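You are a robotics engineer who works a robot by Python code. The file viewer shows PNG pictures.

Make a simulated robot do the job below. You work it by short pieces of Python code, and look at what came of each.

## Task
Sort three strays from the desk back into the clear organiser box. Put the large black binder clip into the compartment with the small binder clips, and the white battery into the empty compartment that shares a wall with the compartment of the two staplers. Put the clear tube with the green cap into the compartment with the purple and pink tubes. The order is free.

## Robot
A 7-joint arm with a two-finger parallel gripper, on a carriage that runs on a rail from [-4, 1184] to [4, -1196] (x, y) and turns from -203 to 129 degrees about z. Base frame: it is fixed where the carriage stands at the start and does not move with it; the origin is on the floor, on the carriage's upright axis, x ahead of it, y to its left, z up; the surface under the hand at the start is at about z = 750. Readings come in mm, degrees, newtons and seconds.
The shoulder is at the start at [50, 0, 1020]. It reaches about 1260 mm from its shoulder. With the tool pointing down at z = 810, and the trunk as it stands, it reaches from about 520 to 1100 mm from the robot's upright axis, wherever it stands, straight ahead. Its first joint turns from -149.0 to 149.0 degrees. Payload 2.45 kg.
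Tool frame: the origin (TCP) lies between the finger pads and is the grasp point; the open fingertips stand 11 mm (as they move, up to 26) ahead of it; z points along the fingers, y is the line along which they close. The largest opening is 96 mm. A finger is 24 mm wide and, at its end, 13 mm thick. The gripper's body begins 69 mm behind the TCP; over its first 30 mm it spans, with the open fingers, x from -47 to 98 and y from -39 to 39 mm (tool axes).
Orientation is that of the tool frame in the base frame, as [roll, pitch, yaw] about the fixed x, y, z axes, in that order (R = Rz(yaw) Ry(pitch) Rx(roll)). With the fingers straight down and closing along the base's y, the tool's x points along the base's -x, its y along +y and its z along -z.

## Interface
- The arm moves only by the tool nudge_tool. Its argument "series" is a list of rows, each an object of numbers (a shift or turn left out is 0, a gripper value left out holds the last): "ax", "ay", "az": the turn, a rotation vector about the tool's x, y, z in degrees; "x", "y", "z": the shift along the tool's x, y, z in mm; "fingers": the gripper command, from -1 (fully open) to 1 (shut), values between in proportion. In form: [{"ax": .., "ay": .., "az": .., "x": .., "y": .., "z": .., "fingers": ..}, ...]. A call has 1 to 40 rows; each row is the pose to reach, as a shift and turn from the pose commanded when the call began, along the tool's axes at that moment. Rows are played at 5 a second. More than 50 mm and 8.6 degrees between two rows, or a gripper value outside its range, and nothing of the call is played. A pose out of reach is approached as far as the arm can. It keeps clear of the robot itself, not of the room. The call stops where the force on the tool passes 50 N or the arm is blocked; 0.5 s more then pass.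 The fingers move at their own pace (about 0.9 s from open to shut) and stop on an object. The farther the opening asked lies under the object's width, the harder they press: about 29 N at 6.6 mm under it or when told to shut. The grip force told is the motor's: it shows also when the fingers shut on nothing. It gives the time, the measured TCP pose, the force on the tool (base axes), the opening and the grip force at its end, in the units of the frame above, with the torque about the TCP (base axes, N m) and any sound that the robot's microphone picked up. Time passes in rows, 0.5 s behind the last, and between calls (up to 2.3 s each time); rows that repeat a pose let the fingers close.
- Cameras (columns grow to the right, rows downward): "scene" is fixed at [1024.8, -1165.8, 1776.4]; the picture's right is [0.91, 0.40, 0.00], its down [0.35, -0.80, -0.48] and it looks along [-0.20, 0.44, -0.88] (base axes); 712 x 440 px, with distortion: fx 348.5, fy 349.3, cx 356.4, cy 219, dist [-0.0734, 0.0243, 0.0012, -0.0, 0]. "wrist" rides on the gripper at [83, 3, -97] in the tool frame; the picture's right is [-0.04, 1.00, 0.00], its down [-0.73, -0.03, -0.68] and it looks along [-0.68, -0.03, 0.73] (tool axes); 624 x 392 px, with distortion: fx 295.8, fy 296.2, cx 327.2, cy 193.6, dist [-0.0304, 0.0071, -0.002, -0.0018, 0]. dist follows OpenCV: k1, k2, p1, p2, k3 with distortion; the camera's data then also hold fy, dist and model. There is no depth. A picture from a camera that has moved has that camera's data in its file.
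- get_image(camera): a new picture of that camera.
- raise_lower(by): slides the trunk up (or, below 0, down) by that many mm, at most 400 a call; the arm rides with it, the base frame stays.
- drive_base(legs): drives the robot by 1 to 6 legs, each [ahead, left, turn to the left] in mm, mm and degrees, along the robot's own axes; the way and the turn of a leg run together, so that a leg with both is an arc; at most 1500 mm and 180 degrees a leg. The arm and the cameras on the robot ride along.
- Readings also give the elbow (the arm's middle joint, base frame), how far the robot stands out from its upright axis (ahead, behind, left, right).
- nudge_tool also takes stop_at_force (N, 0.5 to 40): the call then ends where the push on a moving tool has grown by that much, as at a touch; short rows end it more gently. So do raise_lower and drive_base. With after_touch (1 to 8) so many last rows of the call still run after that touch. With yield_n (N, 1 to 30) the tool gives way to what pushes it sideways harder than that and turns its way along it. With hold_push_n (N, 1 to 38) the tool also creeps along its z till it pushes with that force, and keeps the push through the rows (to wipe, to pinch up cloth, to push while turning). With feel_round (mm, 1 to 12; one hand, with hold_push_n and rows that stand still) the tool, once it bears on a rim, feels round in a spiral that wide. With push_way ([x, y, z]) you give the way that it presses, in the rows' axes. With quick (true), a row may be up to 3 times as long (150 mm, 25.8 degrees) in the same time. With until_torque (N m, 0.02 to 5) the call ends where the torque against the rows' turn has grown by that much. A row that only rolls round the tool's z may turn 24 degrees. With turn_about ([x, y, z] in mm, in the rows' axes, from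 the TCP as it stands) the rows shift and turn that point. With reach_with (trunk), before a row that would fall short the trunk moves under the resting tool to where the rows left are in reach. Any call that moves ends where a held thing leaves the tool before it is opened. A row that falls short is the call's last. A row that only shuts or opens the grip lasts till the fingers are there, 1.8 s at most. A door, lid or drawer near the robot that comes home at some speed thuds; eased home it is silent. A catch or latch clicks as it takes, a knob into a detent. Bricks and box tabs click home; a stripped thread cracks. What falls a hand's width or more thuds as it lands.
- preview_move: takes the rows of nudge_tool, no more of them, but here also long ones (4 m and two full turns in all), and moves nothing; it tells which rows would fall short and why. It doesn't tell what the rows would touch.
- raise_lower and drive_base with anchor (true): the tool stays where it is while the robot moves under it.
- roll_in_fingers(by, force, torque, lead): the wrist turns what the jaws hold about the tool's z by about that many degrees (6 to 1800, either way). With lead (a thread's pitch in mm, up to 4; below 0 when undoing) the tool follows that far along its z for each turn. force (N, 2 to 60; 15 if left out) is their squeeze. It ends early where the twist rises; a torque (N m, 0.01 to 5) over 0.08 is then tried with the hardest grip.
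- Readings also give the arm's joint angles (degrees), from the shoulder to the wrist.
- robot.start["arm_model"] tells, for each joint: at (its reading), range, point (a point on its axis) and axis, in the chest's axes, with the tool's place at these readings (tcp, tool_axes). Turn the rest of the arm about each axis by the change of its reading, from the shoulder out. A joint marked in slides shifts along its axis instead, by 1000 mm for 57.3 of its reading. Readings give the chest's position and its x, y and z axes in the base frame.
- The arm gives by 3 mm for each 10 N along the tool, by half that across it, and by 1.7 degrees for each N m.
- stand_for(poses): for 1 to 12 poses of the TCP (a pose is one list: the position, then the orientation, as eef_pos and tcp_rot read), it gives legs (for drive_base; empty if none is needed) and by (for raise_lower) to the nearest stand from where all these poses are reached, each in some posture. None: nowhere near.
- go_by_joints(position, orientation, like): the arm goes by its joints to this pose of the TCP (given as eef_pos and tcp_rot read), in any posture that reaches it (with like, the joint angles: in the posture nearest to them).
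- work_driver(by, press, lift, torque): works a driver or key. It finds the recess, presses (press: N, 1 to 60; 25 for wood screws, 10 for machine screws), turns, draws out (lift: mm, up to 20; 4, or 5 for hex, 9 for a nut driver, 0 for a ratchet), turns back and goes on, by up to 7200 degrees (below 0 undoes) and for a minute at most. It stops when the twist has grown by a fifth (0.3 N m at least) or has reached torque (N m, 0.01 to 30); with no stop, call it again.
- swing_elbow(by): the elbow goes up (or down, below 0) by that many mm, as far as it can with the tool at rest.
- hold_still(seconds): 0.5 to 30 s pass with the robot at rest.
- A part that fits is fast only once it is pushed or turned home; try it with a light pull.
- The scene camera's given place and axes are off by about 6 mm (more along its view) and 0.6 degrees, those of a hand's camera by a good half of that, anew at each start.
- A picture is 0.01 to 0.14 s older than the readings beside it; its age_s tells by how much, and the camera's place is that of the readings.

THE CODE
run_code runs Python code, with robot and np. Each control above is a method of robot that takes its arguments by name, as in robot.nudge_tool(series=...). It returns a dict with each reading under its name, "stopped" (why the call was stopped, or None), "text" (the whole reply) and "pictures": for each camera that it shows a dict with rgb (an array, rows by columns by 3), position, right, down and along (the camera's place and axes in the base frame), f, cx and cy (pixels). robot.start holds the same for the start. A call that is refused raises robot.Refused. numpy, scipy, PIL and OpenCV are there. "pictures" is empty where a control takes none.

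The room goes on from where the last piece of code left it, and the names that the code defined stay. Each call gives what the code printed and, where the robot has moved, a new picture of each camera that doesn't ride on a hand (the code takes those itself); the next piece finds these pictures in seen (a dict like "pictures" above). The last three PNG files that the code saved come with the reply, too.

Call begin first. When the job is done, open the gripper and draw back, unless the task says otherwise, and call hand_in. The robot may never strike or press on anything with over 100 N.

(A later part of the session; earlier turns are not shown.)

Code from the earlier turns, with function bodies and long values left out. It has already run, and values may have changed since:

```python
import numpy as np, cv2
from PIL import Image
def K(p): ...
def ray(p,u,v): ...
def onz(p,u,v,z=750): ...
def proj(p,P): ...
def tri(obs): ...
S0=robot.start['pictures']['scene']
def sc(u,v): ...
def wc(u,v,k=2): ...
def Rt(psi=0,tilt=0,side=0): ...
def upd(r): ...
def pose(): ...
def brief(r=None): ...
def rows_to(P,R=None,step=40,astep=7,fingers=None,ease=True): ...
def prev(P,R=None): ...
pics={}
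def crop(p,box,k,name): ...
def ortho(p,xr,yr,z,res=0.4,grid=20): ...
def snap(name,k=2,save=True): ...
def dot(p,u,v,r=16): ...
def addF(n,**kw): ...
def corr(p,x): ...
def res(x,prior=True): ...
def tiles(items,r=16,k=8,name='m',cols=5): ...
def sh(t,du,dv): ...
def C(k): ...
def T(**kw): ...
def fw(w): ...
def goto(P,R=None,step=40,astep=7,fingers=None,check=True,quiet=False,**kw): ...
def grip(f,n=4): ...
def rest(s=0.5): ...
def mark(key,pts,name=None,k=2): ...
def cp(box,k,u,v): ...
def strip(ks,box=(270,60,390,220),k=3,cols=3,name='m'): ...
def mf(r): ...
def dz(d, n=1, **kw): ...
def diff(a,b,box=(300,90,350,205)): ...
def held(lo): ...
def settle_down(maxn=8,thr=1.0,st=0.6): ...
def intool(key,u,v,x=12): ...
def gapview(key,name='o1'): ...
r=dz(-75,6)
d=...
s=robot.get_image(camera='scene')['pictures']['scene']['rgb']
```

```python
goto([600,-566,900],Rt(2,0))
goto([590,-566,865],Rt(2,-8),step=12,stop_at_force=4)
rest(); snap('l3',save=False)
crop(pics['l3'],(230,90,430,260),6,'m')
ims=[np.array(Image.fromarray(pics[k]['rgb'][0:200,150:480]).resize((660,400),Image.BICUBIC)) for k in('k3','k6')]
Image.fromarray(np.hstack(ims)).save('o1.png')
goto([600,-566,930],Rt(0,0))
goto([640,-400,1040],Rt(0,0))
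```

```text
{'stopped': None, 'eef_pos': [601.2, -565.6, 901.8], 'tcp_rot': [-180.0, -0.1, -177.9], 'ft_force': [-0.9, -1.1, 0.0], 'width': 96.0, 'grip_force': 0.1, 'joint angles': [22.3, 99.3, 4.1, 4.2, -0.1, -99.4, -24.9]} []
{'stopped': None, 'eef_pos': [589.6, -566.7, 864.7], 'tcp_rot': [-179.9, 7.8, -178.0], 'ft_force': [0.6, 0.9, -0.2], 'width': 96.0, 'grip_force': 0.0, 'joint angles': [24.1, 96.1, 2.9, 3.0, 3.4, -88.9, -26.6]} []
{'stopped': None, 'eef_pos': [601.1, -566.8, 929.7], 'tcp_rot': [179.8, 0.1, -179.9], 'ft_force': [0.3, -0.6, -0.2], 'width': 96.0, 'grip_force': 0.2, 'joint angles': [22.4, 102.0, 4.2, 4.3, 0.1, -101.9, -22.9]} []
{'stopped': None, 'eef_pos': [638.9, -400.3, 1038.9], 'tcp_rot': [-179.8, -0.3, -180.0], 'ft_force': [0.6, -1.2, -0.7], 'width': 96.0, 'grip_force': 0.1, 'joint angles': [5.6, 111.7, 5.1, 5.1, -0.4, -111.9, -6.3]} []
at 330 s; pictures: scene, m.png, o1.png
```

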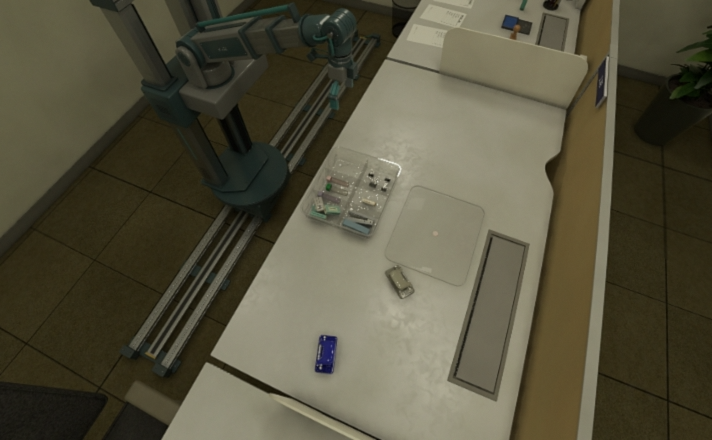

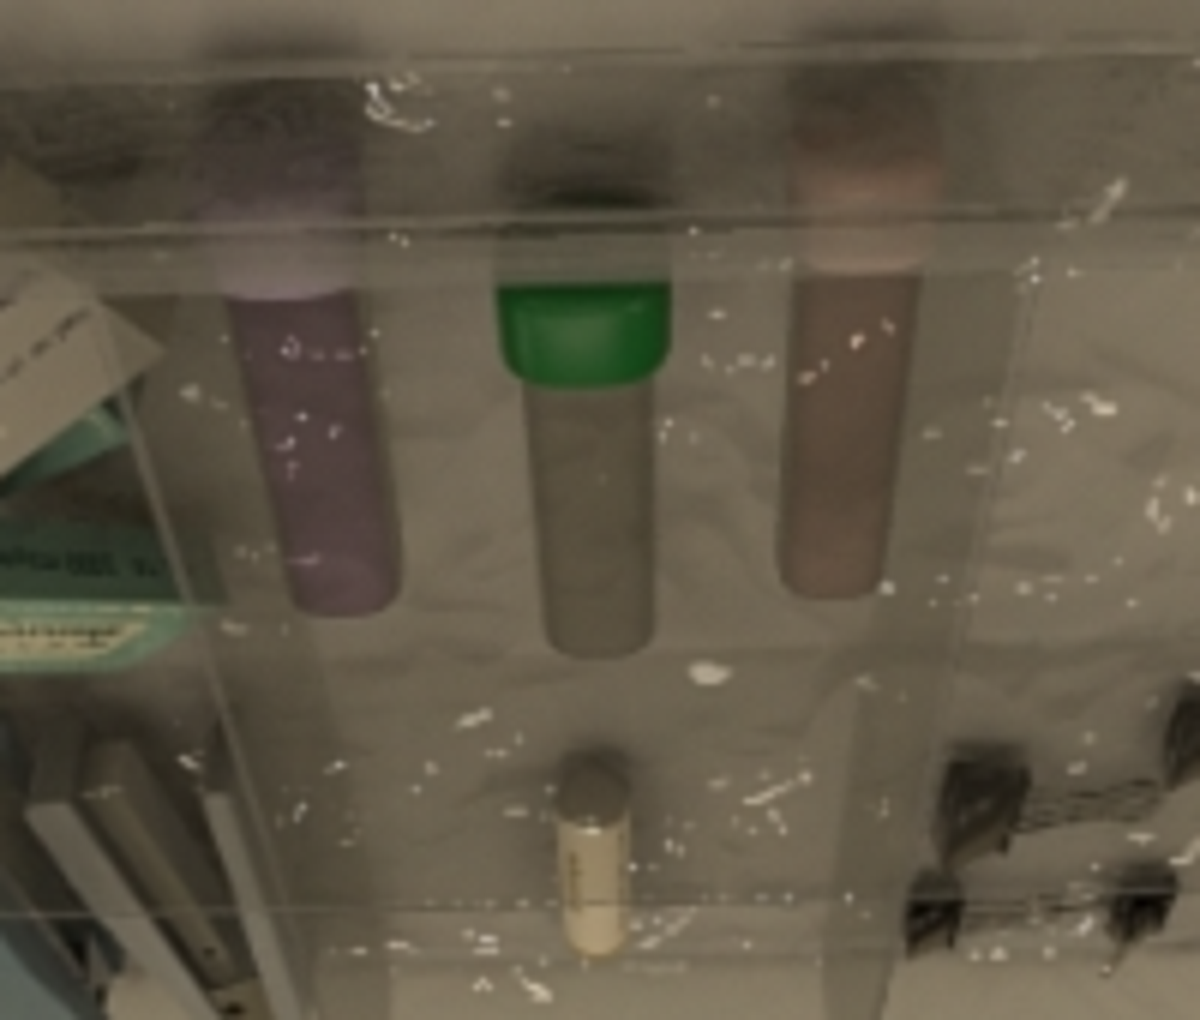

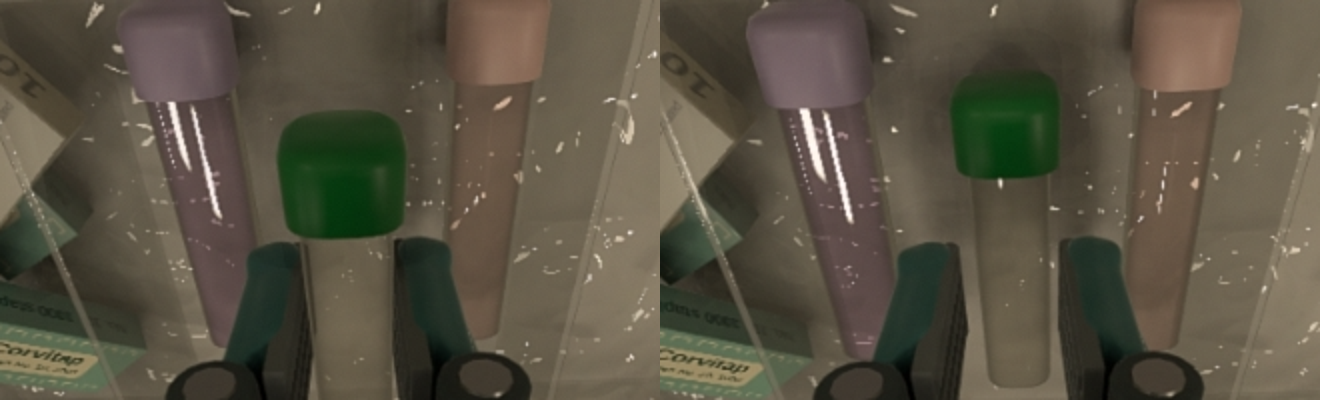

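Request:
hand_in()

```text
Handed in.
```

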